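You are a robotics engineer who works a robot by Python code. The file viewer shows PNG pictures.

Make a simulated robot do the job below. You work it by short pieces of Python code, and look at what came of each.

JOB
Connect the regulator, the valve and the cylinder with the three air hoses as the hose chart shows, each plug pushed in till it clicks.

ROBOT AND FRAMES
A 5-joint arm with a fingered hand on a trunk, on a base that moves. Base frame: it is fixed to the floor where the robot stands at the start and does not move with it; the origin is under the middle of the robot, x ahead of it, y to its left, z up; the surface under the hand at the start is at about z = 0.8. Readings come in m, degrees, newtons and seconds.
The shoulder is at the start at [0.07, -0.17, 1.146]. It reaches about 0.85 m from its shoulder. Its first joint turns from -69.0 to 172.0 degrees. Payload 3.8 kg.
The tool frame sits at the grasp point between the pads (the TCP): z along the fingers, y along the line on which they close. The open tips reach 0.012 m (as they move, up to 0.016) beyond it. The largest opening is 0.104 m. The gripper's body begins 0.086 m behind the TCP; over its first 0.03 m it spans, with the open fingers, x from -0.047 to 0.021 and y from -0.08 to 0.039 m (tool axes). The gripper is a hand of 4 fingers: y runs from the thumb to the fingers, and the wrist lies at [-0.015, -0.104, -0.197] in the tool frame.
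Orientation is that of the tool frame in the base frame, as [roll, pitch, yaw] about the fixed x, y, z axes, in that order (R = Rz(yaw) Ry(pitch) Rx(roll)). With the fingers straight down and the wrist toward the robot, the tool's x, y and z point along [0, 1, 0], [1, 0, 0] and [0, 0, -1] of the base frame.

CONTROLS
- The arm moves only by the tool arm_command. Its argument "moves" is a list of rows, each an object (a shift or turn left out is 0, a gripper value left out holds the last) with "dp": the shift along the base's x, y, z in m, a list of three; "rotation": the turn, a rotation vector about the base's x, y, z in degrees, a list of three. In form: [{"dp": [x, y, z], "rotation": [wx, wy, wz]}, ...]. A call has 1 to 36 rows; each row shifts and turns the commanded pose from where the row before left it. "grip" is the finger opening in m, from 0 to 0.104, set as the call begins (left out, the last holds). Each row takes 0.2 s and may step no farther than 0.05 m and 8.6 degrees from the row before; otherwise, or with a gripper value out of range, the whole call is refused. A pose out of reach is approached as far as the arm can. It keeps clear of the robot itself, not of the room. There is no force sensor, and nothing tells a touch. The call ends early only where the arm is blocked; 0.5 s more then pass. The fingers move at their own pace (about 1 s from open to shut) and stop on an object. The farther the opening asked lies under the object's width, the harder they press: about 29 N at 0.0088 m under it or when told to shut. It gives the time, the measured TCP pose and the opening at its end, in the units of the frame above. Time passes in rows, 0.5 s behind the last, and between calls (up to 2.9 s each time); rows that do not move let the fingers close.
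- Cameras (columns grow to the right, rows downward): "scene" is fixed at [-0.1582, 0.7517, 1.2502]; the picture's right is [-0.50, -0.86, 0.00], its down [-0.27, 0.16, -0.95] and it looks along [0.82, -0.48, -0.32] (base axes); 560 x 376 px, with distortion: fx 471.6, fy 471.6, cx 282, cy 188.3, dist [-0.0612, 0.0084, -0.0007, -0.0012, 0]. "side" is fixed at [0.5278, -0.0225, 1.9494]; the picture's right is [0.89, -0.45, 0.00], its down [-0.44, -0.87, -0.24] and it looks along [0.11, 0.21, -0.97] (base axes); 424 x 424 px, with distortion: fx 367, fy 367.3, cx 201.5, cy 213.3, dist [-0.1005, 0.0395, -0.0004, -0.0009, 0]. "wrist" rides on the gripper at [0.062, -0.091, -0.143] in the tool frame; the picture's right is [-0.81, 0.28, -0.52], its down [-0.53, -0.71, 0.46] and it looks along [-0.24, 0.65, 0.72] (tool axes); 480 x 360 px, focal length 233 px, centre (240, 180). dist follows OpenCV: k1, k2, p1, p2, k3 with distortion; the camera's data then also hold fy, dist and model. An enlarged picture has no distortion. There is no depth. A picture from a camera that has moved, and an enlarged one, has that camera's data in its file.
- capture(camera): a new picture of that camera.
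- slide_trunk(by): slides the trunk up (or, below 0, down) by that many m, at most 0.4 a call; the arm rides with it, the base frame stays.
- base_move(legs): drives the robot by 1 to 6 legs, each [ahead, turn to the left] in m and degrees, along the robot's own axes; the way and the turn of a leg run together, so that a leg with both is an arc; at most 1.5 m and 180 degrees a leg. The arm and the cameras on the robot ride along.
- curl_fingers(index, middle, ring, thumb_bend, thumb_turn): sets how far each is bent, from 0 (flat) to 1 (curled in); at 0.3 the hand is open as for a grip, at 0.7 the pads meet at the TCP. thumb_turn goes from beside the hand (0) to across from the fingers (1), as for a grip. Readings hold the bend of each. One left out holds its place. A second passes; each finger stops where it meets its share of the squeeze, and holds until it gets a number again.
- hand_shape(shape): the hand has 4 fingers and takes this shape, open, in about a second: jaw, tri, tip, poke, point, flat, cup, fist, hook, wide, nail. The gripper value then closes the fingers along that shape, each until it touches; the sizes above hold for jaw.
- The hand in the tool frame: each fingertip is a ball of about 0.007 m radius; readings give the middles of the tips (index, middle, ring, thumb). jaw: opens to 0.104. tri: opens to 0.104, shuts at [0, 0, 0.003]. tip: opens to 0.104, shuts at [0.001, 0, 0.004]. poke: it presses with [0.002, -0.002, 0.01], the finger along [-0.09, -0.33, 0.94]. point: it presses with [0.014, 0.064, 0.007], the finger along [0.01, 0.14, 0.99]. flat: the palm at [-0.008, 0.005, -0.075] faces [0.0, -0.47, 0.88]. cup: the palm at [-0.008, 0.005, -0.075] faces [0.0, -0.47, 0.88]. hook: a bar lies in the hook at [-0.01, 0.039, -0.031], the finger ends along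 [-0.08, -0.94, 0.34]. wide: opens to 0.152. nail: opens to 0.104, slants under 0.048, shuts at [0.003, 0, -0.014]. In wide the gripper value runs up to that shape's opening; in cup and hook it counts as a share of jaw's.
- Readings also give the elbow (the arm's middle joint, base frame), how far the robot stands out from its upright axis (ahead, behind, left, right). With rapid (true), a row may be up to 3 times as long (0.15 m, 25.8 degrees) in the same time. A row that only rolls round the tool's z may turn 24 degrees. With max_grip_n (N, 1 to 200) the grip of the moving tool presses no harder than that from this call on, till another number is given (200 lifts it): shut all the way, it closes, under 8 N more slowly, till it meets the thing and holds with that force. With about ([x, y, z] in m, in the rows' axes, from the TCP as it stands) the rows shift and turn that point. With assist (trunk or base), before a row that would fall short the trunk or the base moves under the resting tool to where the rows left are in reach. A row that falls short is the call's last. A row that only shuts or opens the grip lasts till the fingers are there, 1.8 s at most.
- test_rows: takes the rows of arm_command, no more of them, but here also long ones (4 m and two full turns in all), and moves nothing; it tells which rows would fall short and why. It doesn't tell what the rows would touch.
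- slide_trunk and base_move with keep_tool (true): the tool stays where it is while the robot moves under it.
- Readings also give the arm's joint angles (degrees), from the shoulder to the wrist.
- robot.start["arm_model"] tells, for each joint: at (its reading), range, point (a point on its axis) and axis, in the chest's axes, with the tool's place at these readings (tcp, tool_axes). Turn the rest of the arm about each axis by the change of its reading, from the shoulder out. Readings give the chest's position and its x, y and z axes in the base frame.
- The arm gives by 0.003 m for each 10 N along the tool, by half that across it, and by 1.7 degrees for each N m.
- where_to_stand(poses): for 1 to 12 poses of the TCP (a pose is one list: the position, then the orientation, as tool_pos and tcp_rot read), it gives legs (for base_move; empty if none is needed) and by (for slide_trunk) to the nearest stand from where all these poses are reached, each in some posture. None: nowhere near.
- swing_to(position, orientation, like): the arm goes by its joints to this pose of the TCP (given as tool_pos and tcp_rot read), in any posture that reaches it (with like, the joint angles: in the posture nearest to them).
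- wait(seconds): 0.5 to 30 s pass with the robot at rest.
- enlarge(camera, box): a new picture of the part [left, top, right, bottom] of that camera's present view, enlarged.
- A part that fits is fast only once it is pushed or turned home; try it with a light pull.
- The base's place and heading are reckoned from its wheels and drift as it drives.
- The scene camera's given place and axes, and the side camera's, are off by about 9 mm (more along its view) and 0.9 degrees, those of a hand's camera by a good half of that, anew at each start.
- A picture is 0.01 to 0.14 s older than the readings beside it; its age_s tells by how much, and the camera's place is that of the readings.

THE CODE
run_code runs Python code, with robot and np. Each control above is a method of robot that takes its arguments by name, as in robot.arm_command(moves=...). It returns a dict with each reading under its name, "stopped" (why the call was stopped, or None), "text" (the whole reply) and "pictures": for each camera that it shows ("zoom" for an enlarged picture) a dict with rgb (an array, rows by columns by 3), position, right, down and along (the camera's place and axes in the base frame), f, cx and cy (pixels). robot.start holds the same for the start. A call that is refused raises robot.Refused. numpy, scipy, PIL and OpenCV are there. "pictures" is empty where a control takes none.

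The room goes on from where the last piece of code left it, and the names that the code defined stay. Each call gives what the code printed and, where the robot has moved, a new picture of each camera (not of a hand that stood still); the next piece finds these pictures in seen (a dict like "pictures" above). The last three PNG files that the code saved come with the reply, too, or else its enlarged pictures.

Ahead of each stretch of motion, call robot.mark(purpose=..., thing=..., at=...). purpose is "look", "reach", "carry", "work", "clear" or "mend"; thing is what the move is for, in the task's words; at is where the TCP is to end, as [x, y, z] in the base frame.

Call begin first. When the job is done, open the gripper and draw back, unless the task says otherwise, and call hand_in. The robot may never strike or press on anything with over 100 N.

Request:
begin()

```text
The code runs in /workdir/runs/start0.
time_s: 0.0
tool_pos: [0.6336, -0.1617, 1.0287]
tcp_rot: [180.0, 0.5, 89.6]
opening: 0.1038
shape: jaw
bend: [0.3, 0.3, 0.3, 0.3, 0.97]
fingertips: [[0.0064, 0.0575, 0.0023], [-0.011, 0.0591, 0.0047], [-0.0278, 0.0599, 0.0003], [0.0001, -0.0587, 0.0022]]
joint angles: [57.5, 0.7, 0.0, 94.7, 0.0, -115.2, -0.3]
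elbow: [0.3732, -0.1707, 0.9875]
trunk travel left (down, up): [-0.598, 0.342]
robot x, y, heading: [-0.0, -0.0008, -0.1]
stands out: [0.711, 0.272, 0.309, 0.309]
chest position: [-0.0002, -0.0004, 1.1467]
chest axes: [[1.0, 0.0, -0.0001], [0.0, 1.0, 0.0001], [0.0001, -0.0001, 1.0]]
at 0 s; pictures: scene, wrist, side
```

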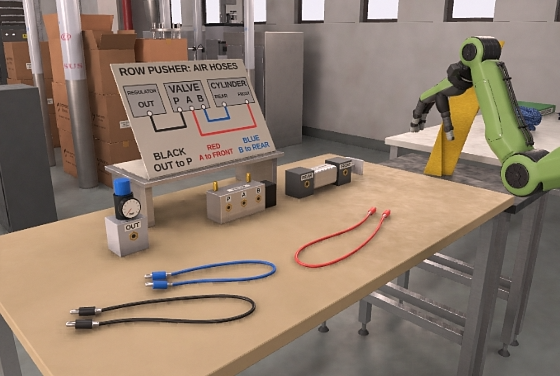

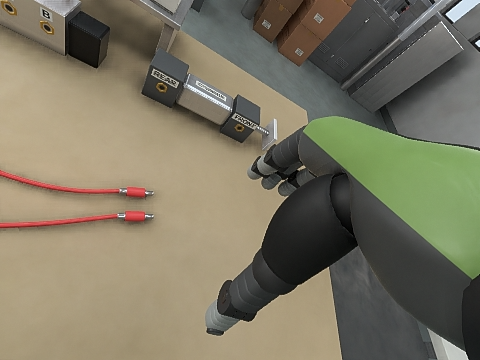

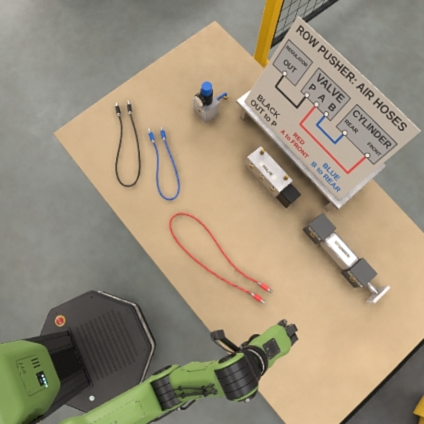

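```python
import json
print({k:(v if k!='pictures' else list(v)) for k,v in robot.start.items()})
for c,p in robot.start['pictures'].items():
    print(c,{k:v for k,v in p.items() if k!='rgb'})
a=robot.enlarge(camera='scene',box=[100,55,290,185])
b=robot.enlarge(camera='scene',box=[90,160,290,270])
c=robot.enlarge(camera='scene',box=[270,140,400,230])
print({k:v for k,v in a['pictures']['zoom'].items() if k!='rgb'}, a['pictures']['zoom']['rgb'].shape)
```

```text
{'stopped': None, 'text': 'time_s: 0.0\ntool_pos: [0.6336, -0.1617, 1.0287]\ntcp_rot: [180.0, 0.5, 89.6]\nopening: 0.1038\nshape: jaw\nbend: [0.3, 0.3, 0.3, 0.3, 0.97]\nfingertips: [[0.0064, 0.0575, 0.0023], [-0.011, 0.0591, 0.0047], [-0.0278, 0.0599, 0.0003], [0.0001, -0.0587, 0.0022]]\njoint angles: [57.5, 0.7, 0.0, 94.7, 0.0, -115.2, -0.3]\nelbow: [0.3732, -0.1707, 0.9875]\ntrunk travel left (down, up): [-0.598, 0.342]\nrobot x, y, heading: [-0.0, -0.0008, -0.1]\nstands out: [0.711, 0.272, 0.309, 0.309]\nchest position: [-0.0002, -0.0004, 1.1467]\nchest axes: [[1.0, 0.0, -0.0001], [0.0, 1.0, 0.0001], [0.0001, -0.0001, 1.0]]', 'time_s': 0.0, 'tool_pos': [0.6336, -0.1617, 1.0287], 'tcp_rot': [180.0, 0.5, 89.6], 'opening': 0.1038, 'shape': 'jaw', 'bend': [0.3, 0.3, 0.3, 0.3, 0.97], 'fingertips': [[0.0064, 0.0575, 0.0023], [-0.011, 0.0591, 0.0047], [-0.0278, 0.0599, 0.0003], [0.0001, -0.0587, 0.0022]], 'joint angles': [57.5, 0.7, 0.0, 94.7, 0.0, -115.2, -0.3], 'elbow': [0.3732, -0.1707, 0.9875], 'trunk travel left (down, up)': [-0.598, 0.342], 'robot x, y, heading': [-0.0, -0.0008, -0.1], 'stands out': [0.711, 0.272, 0.309, 0.309], 'chest position': [-0.0002, -0.0004, 1.1467], 'chest axes': [[1.0, 0.0, -0.0001], [0.0, 1.0, 0.0001], [0.0001, -0.0001, 1.0]], 'pictures': ['scene', 'wrist', 'side'], 'arm_model': {'at':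 [57.5, 0.69, 0.0, 94.7, 0.0, -115.17, -0.27], 'range': [[-66.0, 170.0], [-23.0, 147.0], [0.0, 0.0], [2.0, 144.0], [0.0, 0.0], [-115.0, 115.0], [-172.0, 172.0]], 'point': [[0.0699, -0.1003, 0.0001], [0.0699, -0.1694, 0.0001], [0.1558, -0.1707, -0.0546], [0.3722, -0.1735, -0.1573], [0.4407, -0.1738, -0.0909], [0.5306, -0.1736, 0.0796], [0.5637, -0.1742, 0.0357]], 'axis': [[0.0, -1.0, 0.0001], [-0.5372, -0.0001, -0.8434], [0.0, 0.0, 0.0], [-0.0101, -0.9999, 0.0066], [0.0, 0.0, 0.0], [-0.0101, -0.9999, 0.0066], [0.6023, -0.0113, -0.7982]], 'slides': [False, False, False, False, False, False, False], 'tcp': [0.6353, -0.1611, -0.1177], 'tool_axes': [[0.0064, 0.9999, -0.0094], [1.0, -0.0064, 0.0007], [0.0006, -0.0094, -1.0]]}}
scene {'position': array([-0.1582,  0.7517,  1.2502]), 'right': array([-0.5043, -0.8635,  0.    ]), 'down': array([-0.2749,  0.1605, -0.948 ]), 'along': array([ 0.8186, -0.478 , -0.3183]), 'f': 471.6, 'cx': 282.0, 'cy': 188.3, 'fy': 471.6, 'dist': array([-0.0612,  0.0084, -0.0007, -0.0012,  0.    ]), 'model': 'radial', 'age_s': 0.127}
wrist {'position': array([ 0.5455, -0.0977,  1.1715]), 'right': array([ 0.2717, -0.8067,  0.525 ]), 'down': array([-0.7163, -0.5338, -0.4495]), 'along': array([ 0.6427, -0.2539, -0.7228]), 'f': 233.0, 'cx': 240.0, 'cy': 180.0, 'age_s': 0.101}
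side {'position': array([ 0.5278, -0.0225,  1.9494]), 'right': array([ 0.8938, -0.4486,  0.    ]), 'down': array([-0.4357, -0.868 , -0.2381]), 'along': array([ 0.1068,  0.2128, -0.9712]), 'f': 367.0, 'cx': 201.5, 'cy': 213.3, 'fy': 367.3, 'dist': array([-0.1005,  0.0395, -0.0004, -0.0009,  0.    ]), 'model': 'radial', 'age_s': 0.106}
{'position': array([-0.1582,  0.7517,  1.2502]), 'right': array([-0.5043, -0.8635,  0.    ]), 'down': array([-0.2749,  0.1605, -0.948 ]), 'along': array([ 0.8186, -0.478 , -0.3183]), 'f': 1345.6, 'cx': 531.2, 'cy': 384.8, 'age_s': 0.127} (375, 560, 3)
at 0 s; pictures: 002_zoom.png, 003_zoom.png, 004_zoom.png
```

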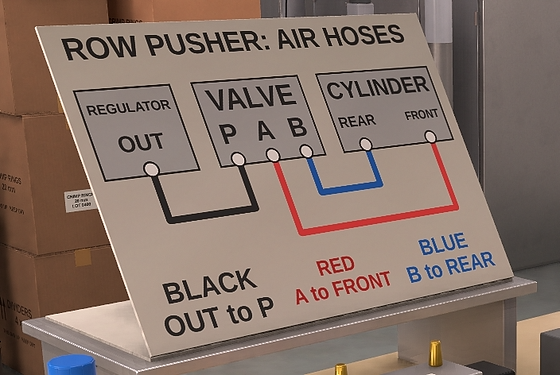

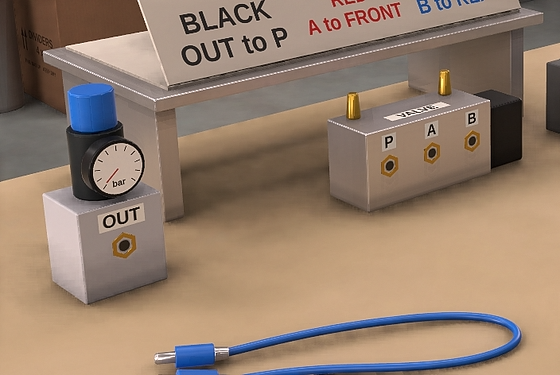

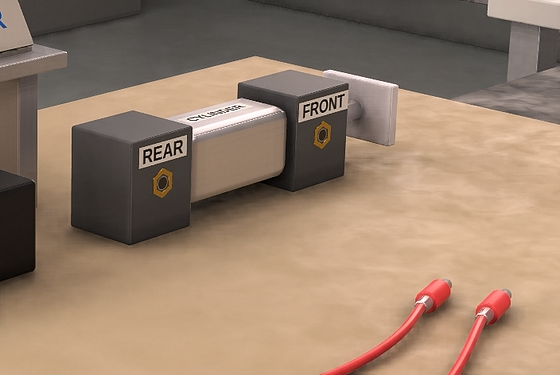

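```python
from PIL import Image
import cv2
Z={}
def zoom(cam,box,name=None,save=True):
    r=robot.enlarge(camera=cam,box=box)['pictures']['zoom']
    if name: Z[name]=r
    return r
def sheet(ps,fn,scale=1):
    ims=[p['rgb'] if isinstance(p,dict) else p for p in ps]
    h=max(i.shape[0] for i in ims)
    out=np.hstack([np.pad(i,((0,h-i.shape[0]),(0,4),(0,0))) for i in ims])
    im=Image.fromarray(out.astype(np.uint8))
    if scale!=1: im=im.resize((int(im.width*scale),int(im.height*scale)),Image.LANCZOS)
    im.save(fn)
zoom('scene',[55,285,145,345],'s_blk')
zoom('scene',[125,250,215,310],'s_blu')
zoom('scene',[335,190,425,250],'s_red')
for n in ['s_blk','s_blu','s_red']: print(Z[n]['rgb'].shape, Z[n]['f'])
```

```text
(375, 560, 3) 2826.2
(375, 560, 3) 2890.4
(375, 560, 3) 2898.2
at 0 s; pictures: 005_zoom.png, 006_zoom.png, 007_zoom.png
```

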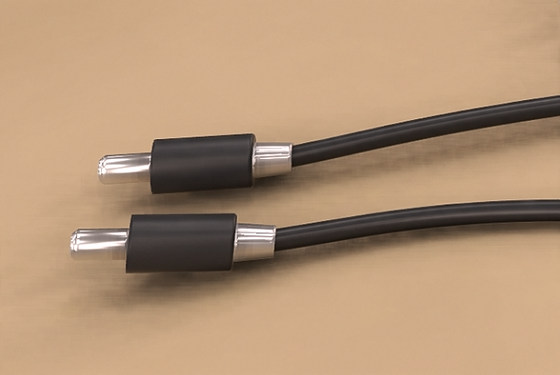

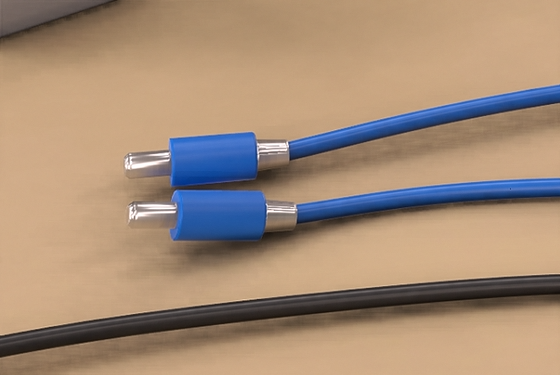

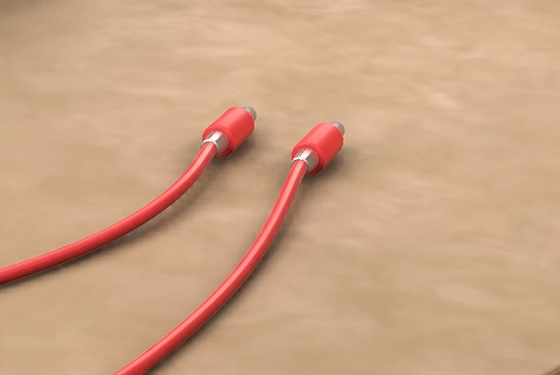

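```python
zoom('side',[90,85,160,155],'t_blk')
zoom('side',[125,110,195,180],'t_blu')
zoom('side',[220,255,290,325],'t_red')
for n in ['t_blk','t_blu','t_red']: print(Z[n]['rgb'].shape, Z[n]['f'])
```

```text
(424, 424, 3) 2151.3
(424, 424, 3) 2189.3
(424, 424, 3) 2172.8
at 0 s; pictures: 008_zoom.png, 009_zoom.png, 010_zoom.png
```

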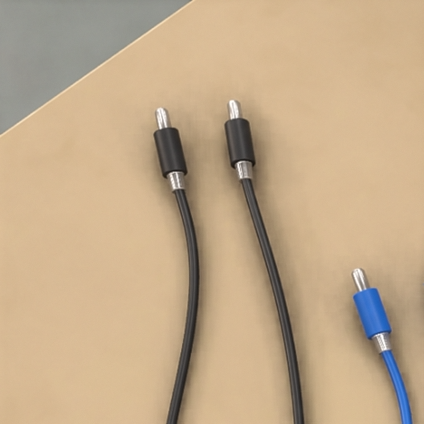

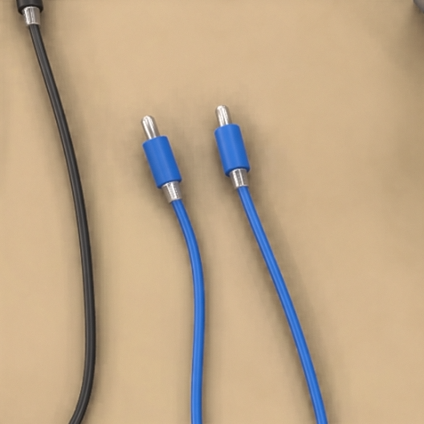

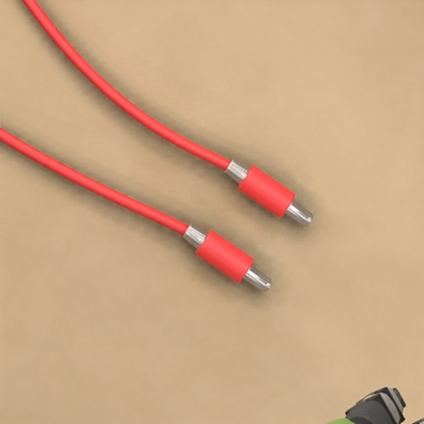

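```python
zoom('side',[172,68,242,138],'t_reg')
zoom('side',[236,140,310,214],'t_val')
zoom('side',[295,205,395,305],'t_cyl')
```

```text
at 0 s; pictures: 011_zoom.png, 012_zoom.png, 013_zoom.png
```

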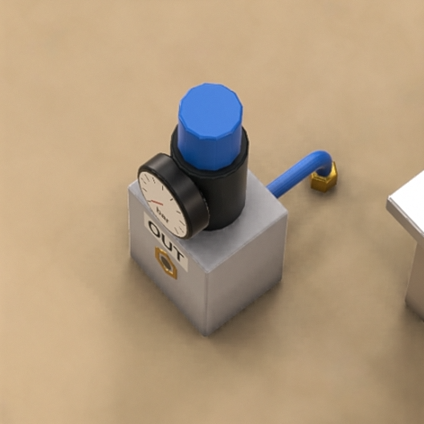

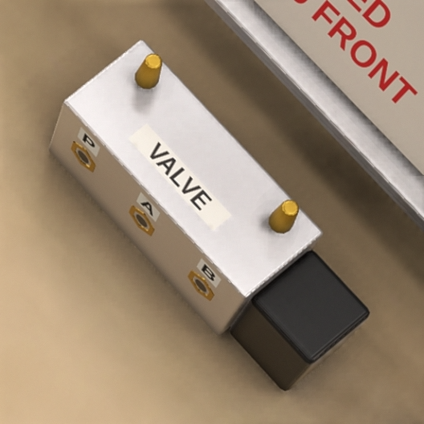

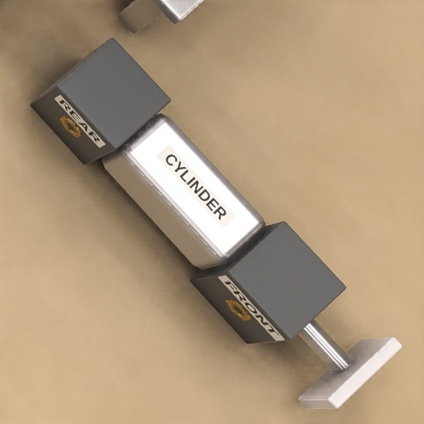

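```python
zoom('scene',[85,200,175,260],'s_reg')
zoom('scene',[195,170,285,230],'s_val')
zoom('scene',[275,145,365,205],'s_cyl')
```

```text
at 0 s; pictures: 014_zoom.png, 015_zoom.png, 016_zoom.png
```

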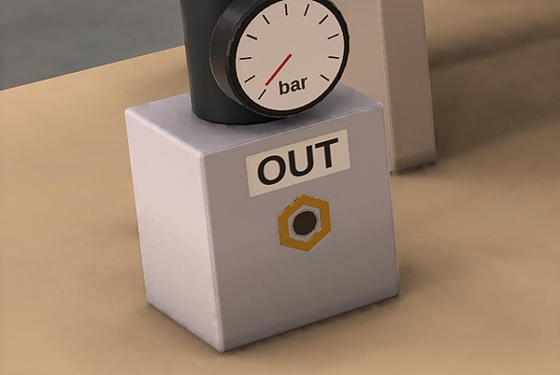

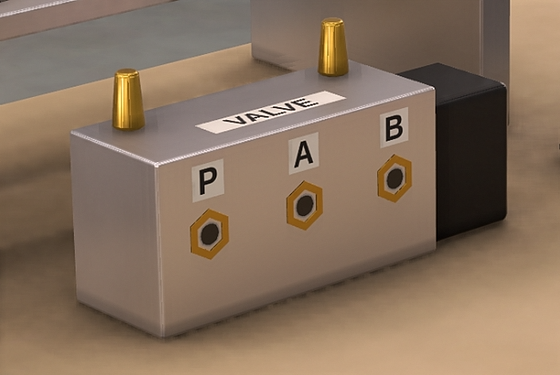

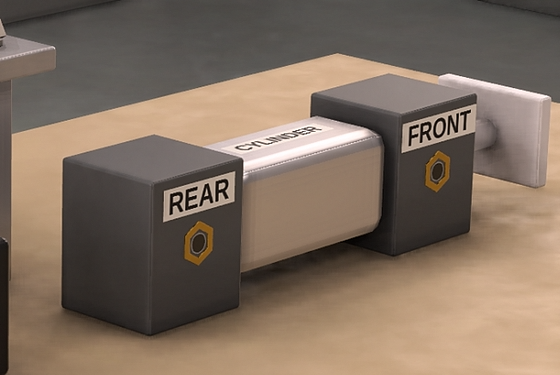

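```python
zoom('wrist',[95,175,175,235],'w_red')
zoom('wrist',[135,40,285,152],'w_cyl')
zoom('wrist',[0,0,120,90],'w_val')
```

```text
at 0 s; pictures: 017_zoom.png, 018_zoom.png, 019_zoom.png
```

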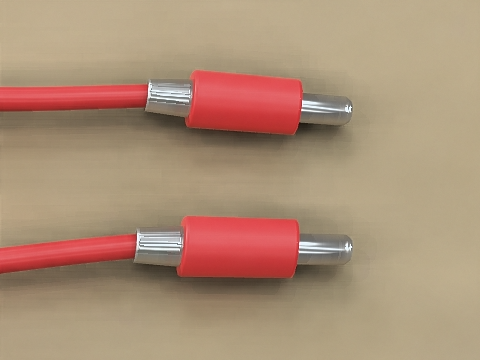

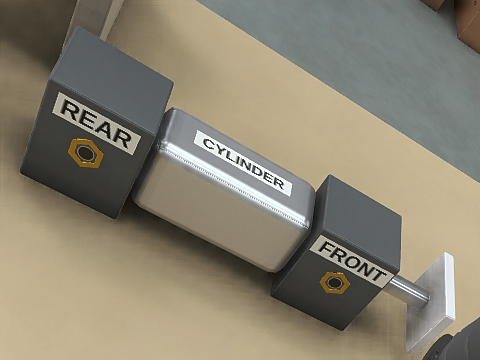

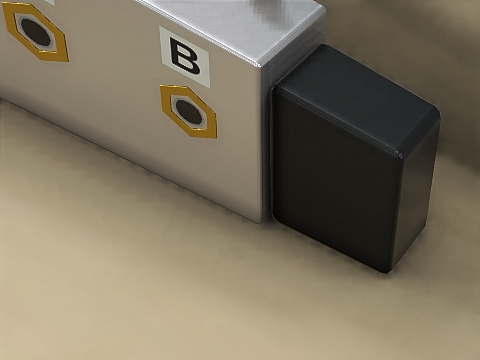

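```python
from scipy.spatial.transform import Rotation as Rot
from scipy.optimize import least_squares
np.set_printoptions(precision=4,suppress=True,linewidth=160)
def ray(p,uv):
    d=np.array(p['along'])+np.array(p['right'])*(uv[0]-p['cx'])/p['f']+np.array(p['down'])*(uv[1]-p['cy'])/p['f']
    return np.array(p['position'],float),d/np.linalg.norm(d)
def proj(p,X):
    d=np.array(X)-p['position']; z=d@p['along']
    return np.array([p['cx']+p['f']*(d@p['right'])/z,p['cy']+p['f']*(d@p['down'])/z])
def tri(obs):
    A=np.zeros((3,3));b=np.zeros(3);rs=[]
    for p,uv in obs:
        if isinstance(p,str):p=Z[p]
        o,d=ray(p,uv);M=np.eye(3)-np.outer(d,d);A+=M;b+=M@o;rs.append((o,M))
    X=np.linalg.solve(A,b)
    return X,np.array([np.linalg.norm(M@(X-o)) for o,M in rs])
def onz(p,uv,z):
    if isinstance(p,str):p=Z[p]
    o,d=ray(p,uv);return o+d*(z-o[2])/d[2]
OBS={
'REAR':[('s_cyl',(199,242.5)),('t_cyl',(70,127)),('w_cyl',(86.5,153))],
'FRONT':[('s_cyl',(438,171)),('t_cyl',(238,309)),('w_cyl',(334.5,283))],
'P':[('s_val',(210,233.5)),('t_val',(83,157))],
'A':[('s_val',(305.5,205.5)),('t_val',(142,220)),('w_val',(35,32))],
'B':[('s_val',(395,178)),('t_val',(201.5,285)),('w_val',(188,112))],
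'OUT':[('s_reg',(304.5,222.5)),('t_reg',(166,262))],
'red1':[('s_red',(228,131)),('t_red',(267,191)),('w_red',(245,103))],
'red2':[('s_red',(318,147.5)),('t_red',(225,256)),('w_red',(239,247))],
'blk1':[('s_blk',(203,163)),('t_blk',(239.5,143))],
'blk2':[('s_blk',(182,242)),('t_blk',(170,153))],
'blu1':[('s_blu',(214,159)),('t_blu',(232,149))],
'blu2':[('s_blu',(219,216)),('t_blu',(162,162))],
}
for k,o in OBS.items(): print(k,*tri(o))
```

```text
REAR [0.9422 0.0126 0.8213] [0.0095 0.0121 0.0065]
FRONT [ 0.9867 -0.1674  0.8191] [0.0122 0.0125 0.0084]
P [0.8707 0.2991 0.8213] [0.0077 0.0077]
A [0.8815 0.2516 0.8256] [0.0064 0.0101 0.0056]
B [0.8943 0.2021 0.8246] [0.0069 0.0105 0.0053]
OUT [0.8092 0.5547 0.8243] [0.0058 0.0058]
red1 [ 0.7346 -0.0635  0.7866] [0.0112 0.0097 0.0034]
red2 [ 0.6985 -0.0834  0.7871] [0.0117 0.0091 0.0041]
blk1 [0.6002 0.6896 0.7964] [0.0043 0.0043]
blk2 [0.5606 0.7008 0.7983] [0.0042 0.0042]
blu1 [0.6647 0.5445 0.7944] [0.0048 0.0048]
blu2 [0.6253 0.5542 0.7965] [0.0049 0.0049]
at 0 s; pictures: none, as the robot has not moved
```

```python
zoom('scene',[385,50,520,150],'s_hand')
zoom('wrist',[190,110,400,345],'w_hand')
zoom('side',[0,270,310,424],'t_rob')
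for n,uv in [('edge1',(55,133)),('edge2',(285,424)),('c2',(215,21)),('c3',(424,338))]:
    p=robot.start['pictures']['side']
    x=cv2.undistortPoints(np.array([[uv]],float),np.array([[p['f'],0,p['cx']],[0,p['fy'],p['cy']],[0,0,1]]),p['dist'])[0,0]
    print(n,onz(p,(p['cx']+x[0]*p['f'],p['cy']+x[1]*p['f']),0.785))
```

```text
edge1 [0.3254 0.7239 0.785 ]
edge2 [ 0.5893 -0.451   0.785 ]
c2 [1.0453 0.8915 0.785 ]
c3 [ 1.1002 -0.4417  0.785 ]
at 0 s; pictures: 020_zoom.png, 021_zoom.png, 022_zoom.png
```

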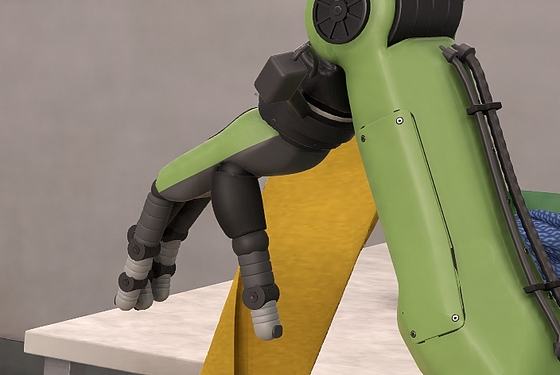

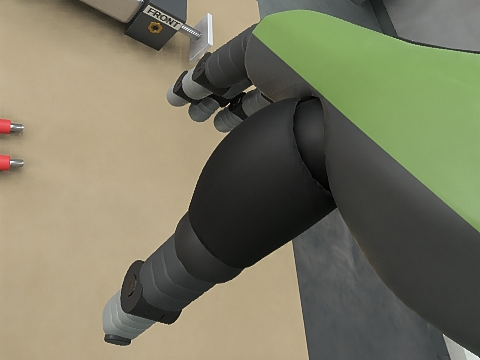

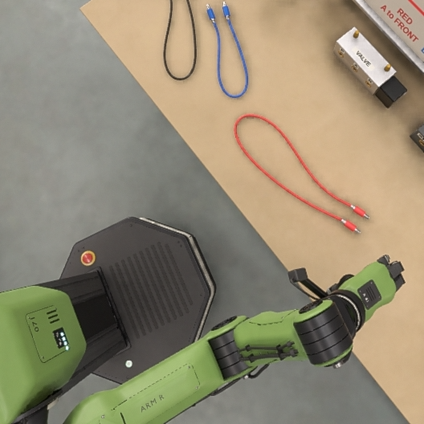

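```python
zoom('scene',[400,85,490,145],'s_hand2')
zoom('wrist',[235,125,325,205],'w_hand2')
zoom('scene',[280,190,560,376],'s_under')
```

```text
at 0 s; pictures: 023_zoom.png, 024_zoom.png, 025_zoom.png
```

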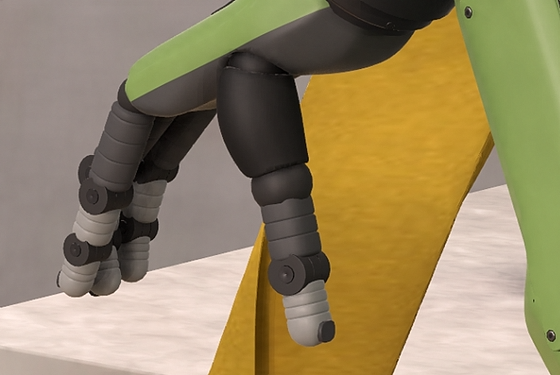

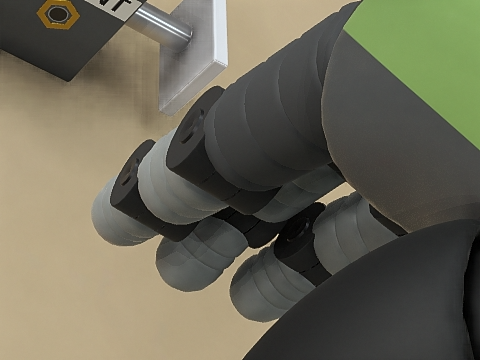

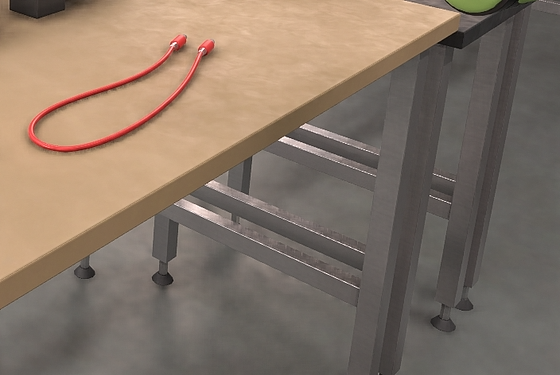

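```python
AM=robot.start['arm_model']
JI=[0,1,3,5,6]
q0=np.array(AM['at'])[JI]; PT=np.array(AM['point'])[JI]; AX=np.array(AM['axis'])[JI]; AX/=np.linalg.norm(AX,axis=1)[:,None]
LIM=np.array(AM['range'])[JI]
T0=np.array(AM['tcp']); R0=np.array(AM['tool_axes']).T
U_,_,V_=np.linalg.svd(R0); R0=U_@V_
def rod(a,t):
    K=np.array([[0,-a[2],a[1]],[a[2],0,-a[0]],[-a[1],a[0],0]]);return np.eye(3)+np.sin(t)*K+(1-np.cos(t))*K@K
def Rz(d): return rod([0,0,1],np.radians(d))
def fk(q,base=(0,0,0),h=1.1467,full=False):
    R=np.eye(3);t=np.zeros(3);pts=[];axs=[]
    for i in range(5):
        pts.append(R@PT[i]+t);axs.append(R@AX[i])
        Ri=rod(AX[i],np.radians(q[i]-q0[i])); t=t+R@(PT[i]-Ri@PT[i]); R=R@Ri
    B=Rz(base[2]);o=np.array([base[0],base[1],h])
    p=B@(R@T0+t)+o;Rt=B@R@R0
    if full: return p,Rt,[B@x+o for x in pts],[B@a for a in axs]
    return p,Rt
print(fk(q0))
for q in [(0,0,0,0,0),(90,0,0,0,0),(90,30,0,0,0),(0,0,90,-90,0),(0,0,90,-90,90),(0,0,90,-90,-90)]:
    p,R,pts,axs=fk(q,full=True);print(q,p,'x',R[:,0],'y',R[:,1],'z',R[:,2],'elb',pts[2],'wr',pts[3],'a',axs[4])
TH=12.7
def uv(X): return (Rz(-TH)@np.array([X[0],X[1],X[2] if len(X)>2 else 0]))
def xy(u,v,z=0): return Rz(TH)@np.array([u,v,z])
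for k,o in OBS.items(): print(k,uv(tri(o)[0]))
```

```text
(array([ 0.6353, -0.1611,  1.029 ]), array([[ 0.0064,  1.    ,  0.0006],
       [ 0.9999, -0.0064, -0.0094],
       [-0.0094,  0.0007, -1.    ]]))
(0, 0, 0, 0, 0) [ 0.0347 -0.1545  0.3034] x [ 0.      1.     -0.0001] y [ 0.7987 -0.0001 -0.6017] z [-0.6017 -0.     -0.7987] elb [ 0.0996 -0.1694  0.8073] wr [ 0.0699 -0.1695  0.5238] a [ 0.0001 -0.     -1.    ]
(90, 0, 0, 0, 0) [ 0.9133 -0.1544  1.1116] x [-0.      1.     -0.0001] y [0.6017 0.0001 0.7987] z [ 0.7987 -0.     -0.6017] elb [ 0.4095 -0.1694  1.1765] wr [ 0.6929 -0.1695  1.1468] a [1.     0.0001 0.0001]
(90, 30, 0, 0, 0) [ 0.8078 -0.5781  1.1117] x [ 0.5    0.866 -0.   ] y [ 0.5211 -0.3008  0.7988] z [ 0.6917 -0.3994 -0.6017] elb [ 0.364  -0.3392  1.1765] wr [ 0.6094 -0.4809  1.1469] a [ 0.8661 -0.4999  0.0002]
(0, 0, 90, -90, 0) [ 0.3478 -0.1545  0.5572] x [ 0.      1.     -0.0001] y [ 0.7987 -0.0001 -0.6017] z [-0.6017 -0.     -0.7987] elb [ 0.0996 -0.1694  0.8073] wr [ 0.383  -0.1695  0.7776] a [ 0.0001 -0.     -1.    ]
(0, 0, 90, -90, 90) [ 0.398  -0.1342  0.5572] x [ 1.     -0.      0.0001] y [ 0.     -0.7986 -0.6018] z [ 0.0001  0.6018 -0.7986] elb [ 0.0996 -0.1694  0.8073] wr [ 0.383  -0.1695  0.7776] a [ 0.0001 -0.     -1.    ]
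(0, 0, 90, -90, -90) [ 0.368  -0.2047  0.5572] x [-1.      0.     -0.0002] y [ 0.0001  0.7986 -0.6018] z [ 0.0002 -0.6018 -0.7986] elb [ 0.0996 -0.1694  0.8073] wr [ 0.383  -0.1695  0.7776] a [ 0.0001 -0.     -1.    ]
REAR [ 0.9219 -0.1949  0.8213]
FRONT [ 0.9258 -0.3802  0.8191]
P [0.9151 0.1003 0.8213]
A [0.9152 0.0516 0.8256]
B [0.9168 0.0006 0.8246]
OUT [0.9114 0.3632 0.8243]
red1 [ 0.7027 -0.2234  0.7866]
red2 [ 0.663  -0.2349  0.7871]
blk1 [0.7372 0.5408 0.7964]
blk2 [0.7009 0.5604 0.7983]
blu1 [0.7682 0.385  0.7944]
blu2 [0.7318 0.4032 0.7965]
at 0 s; pictures: none, as the robot has not moved
```

```python
S0=np.array([0.0699,-0.1695,0.]); EL=np.array([0.0297,-0.3394]); FA=np.array([-0.0297,-0.2835]) # (x,z)
WT=np.array([-0.015,-0.1043,-0.1972]); AT=np.array([0,0.6017,0.7987])
L1=np.linalg.norm(EL);L2=np.linalg.norm(FA)
aE=np.arctan2(EL[0],-EL[1]);aF=np.arctan2(FA[0],-FA[1])
def ikh(p,R,base,h):
    """vectorised over h. returns q(n,5), residual deg, elbow pos"""
    h=np.atleast_1d(h).astype(float)
    B=Rz(base[2]); W=B.T@(np.array(p)+R@WT-np.array([base[0],base[1],0])); Rl=B.T@R; a=Rl@AT
    d=W[None]-S0[None]-np.c_[0*h,0*h,h]; D=np.linalg.norm(d,axis=1)
    c=(D**2-L1**2-L2**2)/(2*L1*L2)
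    with np.errstate(invalid='ignore'):
        q4=np.arccos(c)+aE-aF
        wx=EL[0]+L2*np.sin(aF+q4); wz=EL[1]-L2*np.cos(aF+q4)
        q2=np.arcsin(d[:,1]/wz)
    q1=np.arctan2(d[:,0],-d[:,2])-np.arctan2(wx,-wz*np.cos(q2))
    s1,c1,s2,c2=np.sin(q1),np.cos(q1),np.sin(q2),np.cos(q2)
    ex=np.c_[c1,0*c1,s1]; dn=np.c_[s1*c2,-s2,-c1*c2]; n=np.cross(ex,dn) # n = +y at zero
    res=np.degrees(np.arcsin(np.clip(n@a,-1,1)))
    ang=np.arctan2(ex@a,dn@a); q6=(ang-q4+np.pi)%(2*np.pi)-np.pi
    x=Rl[:,0]; m=np.cross(np.broadcast_to(a,n.shape),n)
    q7=np.arctan2(m@x,n@x)
    E=S0[None]+np.c_[0*h,0*h,h]+ex*EL[0]-dn*EL[1]
    E=E@B.T+np.array([base[0],base[1],0])
    return np.degrees(np.c_[q1,q2,q4,q6,q7]),res,E
for q in [(50,20,60,-80,40),(70,-10,30,-60,-120)]:
    p,R=fk(q,(0.1,0.2,20),1.2);print(ikh(p,R,(0.1,0.2,20),1.2))
HS=np.arange(0.85,1.486,0.004)
def sol(p,R,base,mar=3,ez=0.87):
    q,res,E=ikh(p,R,base,HS);out=[]
    for i in np.where(res[:-1]*res[1:]<=0)[0]:
        t=res[i]/(res[i]-res[i+1]+1e-12);hh=HS[i]+t*(HS[i+1]-HS[i]);qq=q[i]+t*(q[i+1]-q[i]);e=E[i]
        if np.all(qq>LIM[:,0]+np.array([mar,mar,15,mar,mar])) and np.all(qq<LIM[:,1]-mar) and e[2]>ez: out.append((hh,qq,e))
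    return out
def Rt(head,phi=0,th=0):
    # tool x along heading; phi>0 lowers the fingers' side; th>0 lowers +x
    return Rz(head)@rod([1,0,0],np.radians(180+phi))@rod([0,1,0],np.radians(-th))
print(Rt(0,37),Rt(0,0,10))
```

```text
(array([[ 50.032 ,  20.0012,  59.9356, -79.9635,  39.9886]]), array([-0.0012]), array([[0.511 , 0.0457, 1.0179]]))
(array([[  70.0446,  -10.0172,   29.8836,  -59.9136, -119.9888]]), array([-0.0175]), array([[0.5082, 0.231 , 1.1138]]))
[[ 1.      0.      0.    ]
 [ 0.     -0.7986  0.6018]
 [ 0.     -0.6018 -0.7986]] [[ 0.9848  0.     -0.1736]
 [-0.     -1.     -0.    ]
 [-0.1736  0.     -0.9848]]
at 0 s; pictures: none, as the robot has not moved
```

```python
PORT={'OUT':(0.915,0.363),'P':(0.915,0.10),'A':(0.915,0.051),'B':(0.915,0.001),'REAR':(0.922,-0.195),'FRONT':(0.922,-0.38)}
PLUG={'red1':(0.703,-0.223,-71),'red2':(0.663,-0.235,-73),'blk1':(0.737,0.541,62),'blk2':(0.70,0.56,64),'blu1':(0.768,0.385,66),'blu2':(0.732,0.403,68)}
def phis(k,base):
    ok=[]
    for phi in range(-20,61,5):
        if sol((PORT[k][0]-0.015,PORT[k][1],0.823),Rt(0,phi),base) and sol((PORT[k][0]-0.06,PORT[k][1],0.823),Rt(0,phi),base): ok.append(phi)
    return ok
def pickok(pl,base):
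    for dy,th in [(0,0),(0,4),(0,-4),(5,0),(-5,0),(5,4),(5,-4),(-5,4),(-5,-4),(10,4),(10,-4),(-10,4),(-10,-4)]:
        s=sol((pl[0],pl[1],0.797),Rt(pl[2]+dy,0,th),base)
        if s: return (dy,th,s[0])
for ub in [0.22,0.30]:
  for hd in [-20,0,20,40,60,90]:
    print('ub',ub,'hd',hd)
    for vb in np.arange(-0.5,0.8,0.1):
        b=(ub,vb,hd);s=''
        for k in PORT:
            o=phis(k,b)
            if o:s+=f' {k}[{o[0]},{o[-1]}]'
        for k in ['red1','blk1','blu1']:
            o=pickok(PLUG[k],b)
            if o:s+=f' {k}({o[0]},{o[1]})'
        if s:print('   vb %.1f'%vb,s)
```

```text
ub 0.22 hd -20
   vb 0.7  blu1(5,-4)
ub 0.22 hd 0
   vb 0.6  blu1(10,-4)
   vb 0.7  blu1(0,0)
ub 0.22 hd 20
   vb -0.1  FRONT[15,15] red1(5,0)
   vb -0.0  A[35,35] REAR[20,20] FRONT[10,10] red1(5,-4)
   vb 0.1  A[30,30] REAR[15,15]
   vb 0.2  A[25,25] B[20,20] REAR[10,10]
   vb 0.3  P[20,20] B[15,15]
   vb 0.4  OUT[30,30] P[15,15] A[10,10] B[10,10]
   vb 0.5  OUT[25,25] P[10,10] blu1(10,-4)
   vb 0.6  OUT[20,20] blu1(0,0)
   vb 0.7  blk1(0,-4) blu1(0,0)
ub 0.22 hd 40
   vb -0.5  FRONT[25,25]
   vb -0.4  REAR[30,30] FRONT[20,20]
   vb -0.3  REAR[25,25] FRONT[10,10]
   vb -0.2  B[30,30] REAR[15,15] FRONT[0,5]
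   vb -0.1  P[30,30] B[25,25] REAR[10,10] FRONT[-10,0]
   vb -0.0  P[25,25] A[20,20] B[15,15] REAR[0,5] FRONT[-20,-10]
   vb 0.1  P[15,15] A[10,15] B[10,10] REAR[-15,0] FRONT[-20,-15]
   vb 0.2  P[10,10] A[5,10] B[0,5] REAR[-20,-10]
   vb 0.3  OUT[20,20] P[0,5] A[-10,0] B[-15,0] REAR[-20,-20]
   vb 0.4  OUT[15,15] P[-15,0] A[-20,-5] B[-20,-10] blu1(0,-4)
   vb 0.5  OUT[5,10] P[-20,-10] A[-20,-15] B[-20,-20] blu1(0,0)
   vb 0.6  OUT[-5,5] P[-20,-20] A[0,0] blk1(0,0) blu1(0,0)
   vb 0.7  OUT[-20,-5] blk1(0,0) blu1(0,0)
ub 0.22 hd 60
   vb -0.5  FRONT[5,5]
   vb -0.4  REAR[15,15] FRONT[-5,0]
   vb -0.3  REAR[5,5] FRONT[-15,-10]
   vb -0.2  REAR[-5,0] FRONT[-20,-15]
   vb -0.1  A[10,10] B[5,5] REAR[-15,-10]
   vb -0.0  P[5,5] A[0,0] B[-5,0] REAR[-20,-15]
   vb 0.1  P[-5,0] A[-10,-5] B[-15,-10]
   vb 0.2  OUT[10,10] P[-15,-10] A[-20,-15] B[-20,-15]
   vb 0.3  OUT[0,5] P[-20,-15] A[-20,-20] blu1(0,0)
   vb 0.4  OUT[-10,-5] blu1(0,0)
   vb 0.5  OUT[-20,-10] blk1(0,0) blu1(0,0)
   vb 0.6  OUT[-20,-20] blk1(0,0) blu1(0,4)
   vb 0.7  blk1(0,0) blu1(-5,4)
ub 0.22 hd 90
   vb -0.1  blu1(10,-4)
   vb -0.0  blu1(0,0)
   vb 0.1  blk1(10,-4) blu1(0,0)
   vb 0.2  blk1(0,0) blu1(0,0)
   vb 0.3  blk1(0,0) blu1(0,-4)
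   vb 0.4  blk1(0,0) blu1(0,0)
   vb 0.5  blk1(0,0) blu1(0,4)
   vb 0.6  blk1(0,0)
   vb 0.7  blk1(-5,4)
ub 0.3 hd -20
ub 0.3 hd 0
   vb -0.3  REAR[50,50] FRONT[40,40]
   vb -0.2  REAR[45,45]
   vb -0.1  B[50,50]
   vb -0.0  P[50,50] B[45,45]
   vb 0.1  P[45,45] red1(-5,4)
   vb 0.2  red1(0,0)
   vb 0.3  OUT[50,50] A[30,30] red1(0,0)
   vb 0.4  A[25,25] red1(10,-4)
   vb 0.6  OUT[30,30] blu1(5,-4)
   vb 0.7  OUT[25,25] blu1(0,0)
ub 0.3 hd 20
   vb -0.4  red1(0,4)
   vb -0.3  FRONT[25,25] red1(-5,0)
   vb -0.2  FRONT[20,20]
   vb -0.1  REAR[25,25] FRONT[10,15]
   vb -0.0  REAR[15,20] FRONT[0,10] red1(10,-4)
   vb 0.1  A[30,30] B[25,25] REAR[10,15] FRONT[-10,0]
   vb 0.2  P[25,25] A[20,20] B[15,20] REAR[0,5] FRONT[-15,-5]
   vb 0.3  P[15,20] A[10,15] B[5,10] REAR[-10,0]
   vb 0.4  OUT[30,30] P[5,10] A[0,10] B[-5,5] REAR[-15,15]
   vb 0.5  OUT[20,20] P[-5,5] A[-10,5] B[-15,0] red1(10,-4) blu1(10,-4)
   vb 0.6  OUT[15,15] P[-15,0] A[-20,-5] B[-20,15] blu1(0,0)
   vb 0.7  OUT[5,10] P[-20,15] A[-15,0] blk1(5,-4) blu1(0,0)
ub 0.3 hd 40
   vb -0.5  FRONT[25,25]
   vb -0.4  FRONT[20,20]
   vb -0.3  REAR[25,25] FRONT[10,10]
   vb -0.2  REAR[15,15] FRONT[-5,0]
   vb -0.1  B[25,25] REAR[5,10] FRONT[-15,-5]
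   vb -0.0  P[25,25] A[20,20] B[15,15] REAR[-5,0] FRONT[-20,-10]
   vb 0.1  P[15,15] A[10,10] B[5,10] REAR[-15,-5] FRONT[-20,-15]
   vb 0.2  P[5,10] A[0,5] B[-5,0] REAR[-20,-10]
   vb 0.3  OUT[20,20] P[-5,0] A[-10,0] B[-15,-5] REAR[-20,-20]
   vb 0.4  OUT[10,15] P[-20,-5] A[-20,-5] B[-20,-10]
   vb 0.5  OUT[0,5] P[-20,-10] A[-20,-15] B[-20,-20] blu1(0,0)
   vb 0.6  OUT[-10,0] P[-20,-20] blu1(0,0)
   vb 0.7  OUT[-20,-5] blk1(0,0) blu1(-10,4)
ub 0.3 hd 60
   vb -0.5  REAR[20,20] FRONT[5,5]
   vb -0.4  REAR[10,10] FRONT[-5,0]
   vb -0.3  B[20,20] REAR[5,5] FRONT[-15,-10]
   vb -0.2  P[20,20] A[15,15] B[10,15] REAR[-5,-5] FRONT[-20,-15]
   vb -0.1  P[10,10] A[5,10] B[5,5] REAR[-15,-10]
   vb -0.0  OUT[25,25] P[5,5] A[0,0] B[-5,-5] REAR[-20,-15]
   vb 0.1  OUT[15,15] P[-5,-5] A[-10,-10] B[-15,-10]
   vb 0.2  OUT[10,10] P[-15,-10] A[-20,-15] B[-20,-20]
   vb 0.3  OUT[0,0] P[-20,-20] A[-20,-20] blu1(10,-4)
   vb 0.4  OUT[-10,-5] blu1(0,0)
   vb 0.5  OUT[-20,-15] blu1(0,4)
   vb 0.6  OUT[-20,-20] blk1(0,0) blu1(-10,4)
   vb 0.7  blk1(-5,4)
ub 0.3 hd 90
   vb -0.0  blu1(5,-4)
   vb 0.1  blu1(0,0)
   vb 0.2  blk1(10,-4) blu1(0,0)
   vb 0.3  blk1(0,0) blu1(0,0)
   vb 0.4  blk1(0,0) blu1(0,4)
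   vb 0.5  blk1(0,0) blu1(-10,4)
   vb 0.6  blk1(-5,4)
at 0 s; pictures: none, as the robot has not moved
```

```python
def undist(p,uv_):
    x=cv2.undistortPoints(np.array([[uv_]],float),np.array([[p['f'],0,p['cx']],[0,p['fy'],p['cy']],[0,0,1]]),p['dist'])[0,0]
    return (p['cx']+x[0]*p['f'],p['cy']+x[1]*p['f'])
SC=robot.start['pictures']['scene'];SD=robot.start['pictures']['side']
for px in [(215,287),(203,335),(105,283),(133,362)]:
    print(px,[onz('t_rob',px,z)[:2] for z in (0.1,0.2,0.3)])
for px in [(62,295),(88,370),(50,285),(80,360)]:
    print(px,[onz('t_rob',px,z)[:2] for z in (0.7,0.9,1.1,1.3)])
print('corner',uv(onz(SC,undist(SC,(510,197)),0.785)),uv(onz(SC,undist(SC,(330,153)),0.785)))
print('feet',[uv(onz(SC,undist(SC,p),0.0)) for p in [(363,332),(323,328),(505,353)]])
for px in [(385,90),(420,70),(445,50),(358,375),(402,375)]:
    o,d=ray(Z['s_under'],px);o=uv(o);d=uv(d);print(px,[o+d*(u-o[0])/d[0] for u in (0.50,0.53,0.56)])
zoom('scene',[90,140,300,280],'s_mid');zoom('side',[180,10,424,254],'t_mid');zoom('side',[0,280,144,424],'t_rob2')
```

```text
(215, 287) [array([ 0.2394, -0.0959]), array([ 0.255 , -0.0919]), array([ 0.2706, -0.0879])]
(203, 335) [array([ 0.1327, -0.2239]), array([ 0.1541, -0.213 ]), array([ 0.1754, -0.2021])]
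(105, 283) [array([-0.1147,  0.0974]), array([-0.08  ,  0.0909]), array([-0.0452,  0.0844])]
(133, 362) [array([-0.1248, -0.1933]), array([-0.0895, -0.1841]), array([-0.0542, -0.1749])]
(62, 295) [array([-0.0112,  0.0799]), array([0.0751, 0.0635]), array([0.1613, 0.0471]), array([0.2476, 0.0307])]
(88, 370) [array([-0.0154, -0.106 ]), array([ 0.0716, -0.0927]), array([ 0.1585, -0.0793]), array([ 0.2455, -0.0659])]
(50, 285) [array([-0.0295,  0.1151]), array([0.0597, 0.0931]), array([0.1489, 0.071 ]), array([0.2381, 0.049 ])]
(80, 360) [array([-0.0245, -0.0771]), array([ 0.0639, -0.0684]), array([ 0.1523, -0.0596]), array([ 0.2407, -0.0509])]
corner [ 0.5008 -0.6177  0.785 ] [ 1.2177 -0.6186  0.785 ]
feet [array([ 1.0439, -0.6804,  0.    ]), array([ 1.1847, -0.575 ,  0.    ]), array([ 0.5435, -0.9873,  0.    ])]
(385, 90) [array([ 0.5   , -0.4143,  0.7242]), array([ 0.53  , -0.4868,  0.692 ]), array([ 0.56  , -0.5594,  0.6597])]
(420, 70) [array([ 0.5   , -0.5269,  0.7217]), array([ 0.53  , -0.6064,  0.6893]), array([ 0.56  , -0.6858,  0.6569])]
(445, 50) [array([ 0.5   , -0.6119,  0.7303]), array([ 0.53  , -0.6965,  0.6984]), array([ 0.56  , -0.7812,  0.6665])]
(358, 375) [array([ 0.5   , -0.4698,  0.2046]), array([ 0.53  , -0.5457,  0.1405]), array([ 0.56  , -0.6217,  0.0763])]
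(402, 375) [array([ 0.5   , -0.6636,  0.0896]), array([ 0.53  , -0.7514,  0.0184]), array([ 0.56  , -0.8392, -0.0527])]
at 0 s; pictures: 026_zoom.png, 027_zoom.png, 028_zoom.png
```

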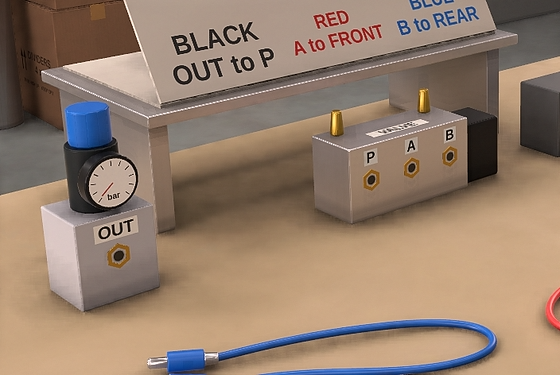

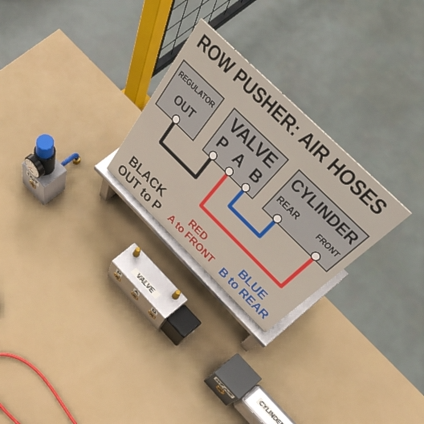

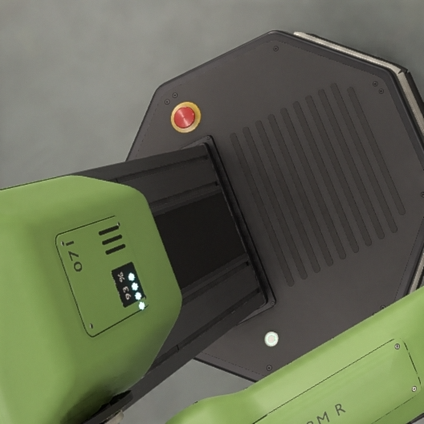

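```python
HD=np.arange(-40,125,1.0)
def solhd(p,R,b,h,mar=3,ez=0.87):
    rr=[ikh(p,R,(b[0],b[1],d),h) for d in HD];res=np.array([r[1][0] for r in rr]);out=[]
    for i in np.where(res[:-1]*res[1:]<=0)[0]:
        t=res[i]/(res[i]-res[i+1]+1e-12);d=HD[i]+t*(HD[1]-HD[0]);q,_,E=ikh(p,R,(b[0],b[1],d),h);q=q[0]
        if np.all(q>LIM[:,0]+np.array([mar,mar,12,mar,mar])) and np.all(q<LIM[:,1]-mar) and E[0,2]>ez: out.append((round(d,1),np.round(q),round(E[0,2],2)))
    return out
for b in [(0.29,0.2),(0.29,0.1)]:
  for h in [1.15,1.22,1.30]:
    print('==',b,h)
    for k in PLUG:
        if k in('red2','blu2'):continue
        for th in (0,10):
            print('  ',k,th,solhd((PLUG[k][0],PLUG[k][1],0.797),Rt(PLUG[k][2],0,th),b,h))
    for k in ['OUT','P','B','REAR','FRONT']:
        for ph in (0,15):
            print('  ',k,'ph',ph,solhd((PORT[k][0]-0.015,PORT[k][1],0.823),Rt(0,ph,10),b,h))
```

```text
== (0.29, 0.2) 1.15
   red1 0 []
   red1 10 []
   blk1 0 []
   blk1 10 []
   blk2 0 []
   blk2 10 []
   blu1 0 []
   blu1 10 []
   OUT ph 0 []
   OUT ph 15 []
   P ph 0 []
   P ph 15 []
   B ph 0 []
   B ph 15 []
   REAR ph 0 []
   REAR ph 15 [(np.float64(12.2), array([  46.,   36.,   57., -111.,   70.]), np.float64(0.98))]
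   FRONT ph 0 [(np.float64(28.8), array([ 47.,  63.,  16., -75.,  63.]), np.float64(1.07))]
   FRONT ph 15 []
== (0.29, 0.2) 1.22
   red1 0 []
   red1 10 []
   blk1 0 []
   blk1 10 []
   blk2 0 []
   blk2 10 []
   blu1 0 []
   blu1 10 []
   OUT ph 0 []
   OUT ph 15 []
   P ph 0 []
   P ph 15 []
   B ph 0 []
   B ph 15 []
   REAR ph 0 [(np.float64(22.9), array([  28.,   44.,   61., -104.,   83.]), np.float64(1.02))]
   REAR ph 15 [(np.float64(12.5), array([  44.,   34.,   48., -100.,   73.]), np.float64(1.04))]
   FRONT ph 0 []
   FRONT ph 15 []
== (0.29, 0.2) 1.3
   red1 0 []
   red1 10 []
   blk1 0 [(np.float64(91.3), array([  -3.,   33.,   95., -110.,  116.]), np.float64(1.01))]
   blk1 10 []
   blk2 0 [(np.float64(95.4), array([  -5.,   32.,   97., -112.,  119.]), np.float64(1.01))]
   blk2 10 []
   blu1 0 [(np.float64(78.7), array([ -20.,   36.,  111., -102.,  112.]), np.float64(1.03))]
   blu1 10 [(np.float64(78.4), array([ -13.,   34.,  105., -110.,  102.]), np.float64(1.02))]
   OUT ph 0 []
   OUT ph 15 [(np.float64(48.6), array([  39.,   17.,   49., -110.,  121.]), np.float64(1.07))]
   P ph 0 []
   P ph 15 [(np.float64(28.9), array([  29.,   22.,   66., -111.,  101.]), np.float64(1.04))]
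   B ph 0 [(np.float64(35.1), array([  19.,   35.,   68., -111.,  103.]), np.float64(1.04))]
   B ph 15 [(np.float64(22.1), array([  30.,   24.,   62., -106.,   93.]), np.float64(1.05))]
   REAR ph 0 [(np.float64(26.1), array([ 26.,  42.,  46., -90.,  88.]), np.float64(1.09))]
   REAR ph 15 [(np.float64(15.5), array([ 44.,  34.,  29., -83.,  75.]), np.float64(1.12))]
   FRONT ph 0 []
   FRONT ph 15 []
== (0.29, 0.1) 1.15
   red1 0 []
   red1 10 []
   blk1 0 []
   blk1 10 []
   blk2 0 []
   blk2 10 []
   blu1 0 []
   blu1 10 []
   OUT ph 0 []
   OUT ph 15 []
   P ph 0 []
   P ph 15 []
   B ph 0 []
   B ph 15 []
   REAR ph 0 []
   REAR ph 15 []
   FRONT ph 0 [(np.float64(20.2), array([  36.,   50.,   55., -102.,   72.]), np.float64(0.99))]
   FRONT ph 15 [(np.float64(13.3), array([ 54.,  43.,  37., -98.,  62.]), np.float64(1.03))]
== (0.29, 0.1) 1.22
   red1 0 []
   red1 10 []
   blk1 0 []
   blk1 10 []
   blk2 0 []
   blk2 10 []
   blu1 0 []
   blu1 10 []
   OUT ph 0 []
   OUT ph 15 []
   P ph 0 []
   P ph 15 []
   B ph 0 []
   B ph 15 []
   REAR ph 0 []
   REAR ph 15 [(np.float64(15.8), array([  37.,   29.,   63., -111.,   81.]), np.float64(1.0))]
   FRONT ph 0 [(np.float64(21.7), array([ 33.,  48.,  45., -91.,  76.]), np.float64(1.05))]
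   FRONT ph 15 [(np.float64(15.7), array([ 54.,  43.,  22., -83.,  65.]), np.float64(1.1))]
== (0.29, 0.1) 1.3
   red1 0 []
   red1 10 []
   blk1 0 [(np.float64(97.9), array([  10.,   34.,   77., -105.,  114.]), np.float64(1.03))]
   blk1 10 [(np.float64(98.1), array([  17.,   33.,   66., -109.,  106.]), np.float64(1.04))]
   blk2 0 [(np.float64(101.3), array([   9.,   33.,   79., -108.,  116.]), np.float64(1.02))]
   blk2 10 [(np.float64(101.2), array([  16.,   32.,   69., -111.,  108.]), np.float64(1.03))]
   blu1 0 [(np.float64(85.5), array([  -8.,   35.,  100., -105.,  111.]), np.float64(1.02))]
   blu1 10 [(np.float64(85.6), array([  -2.,   33.,   93., -111.,  101.]), np.float64(1.01))]
   OUT ph 0 []
   OUT ph 15 [(np.float64(57.9), array([ 53.,  19.,  23., -99., 126.]), np.float64(1.13))]
   P ph 0 []
   P ph 15 []
   B ph 0 []
   B ph 15 [(np.float64(29.0), array([  29.,   22.,   66., -111.,  101.]), np.float64(1.04))]
   REAR ph 0 [(np.float64(29.9), array([  21.,   38.,   59., -102.,   96.]), np.float64(1.06))]
   REAR ph 15 [(np.float64(17.3), array([ 35.,  28.,  50., -97.,  84.]), np.float64(1.07))]
   FRONT ph 0 [(np.float64(28.7), array([ 35.,  49.,  18., -70.,  80.]), np.float64(1.14))]
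   FRONT ph 15 []
at 0 s; pictures: none, as the robot has not moved
```

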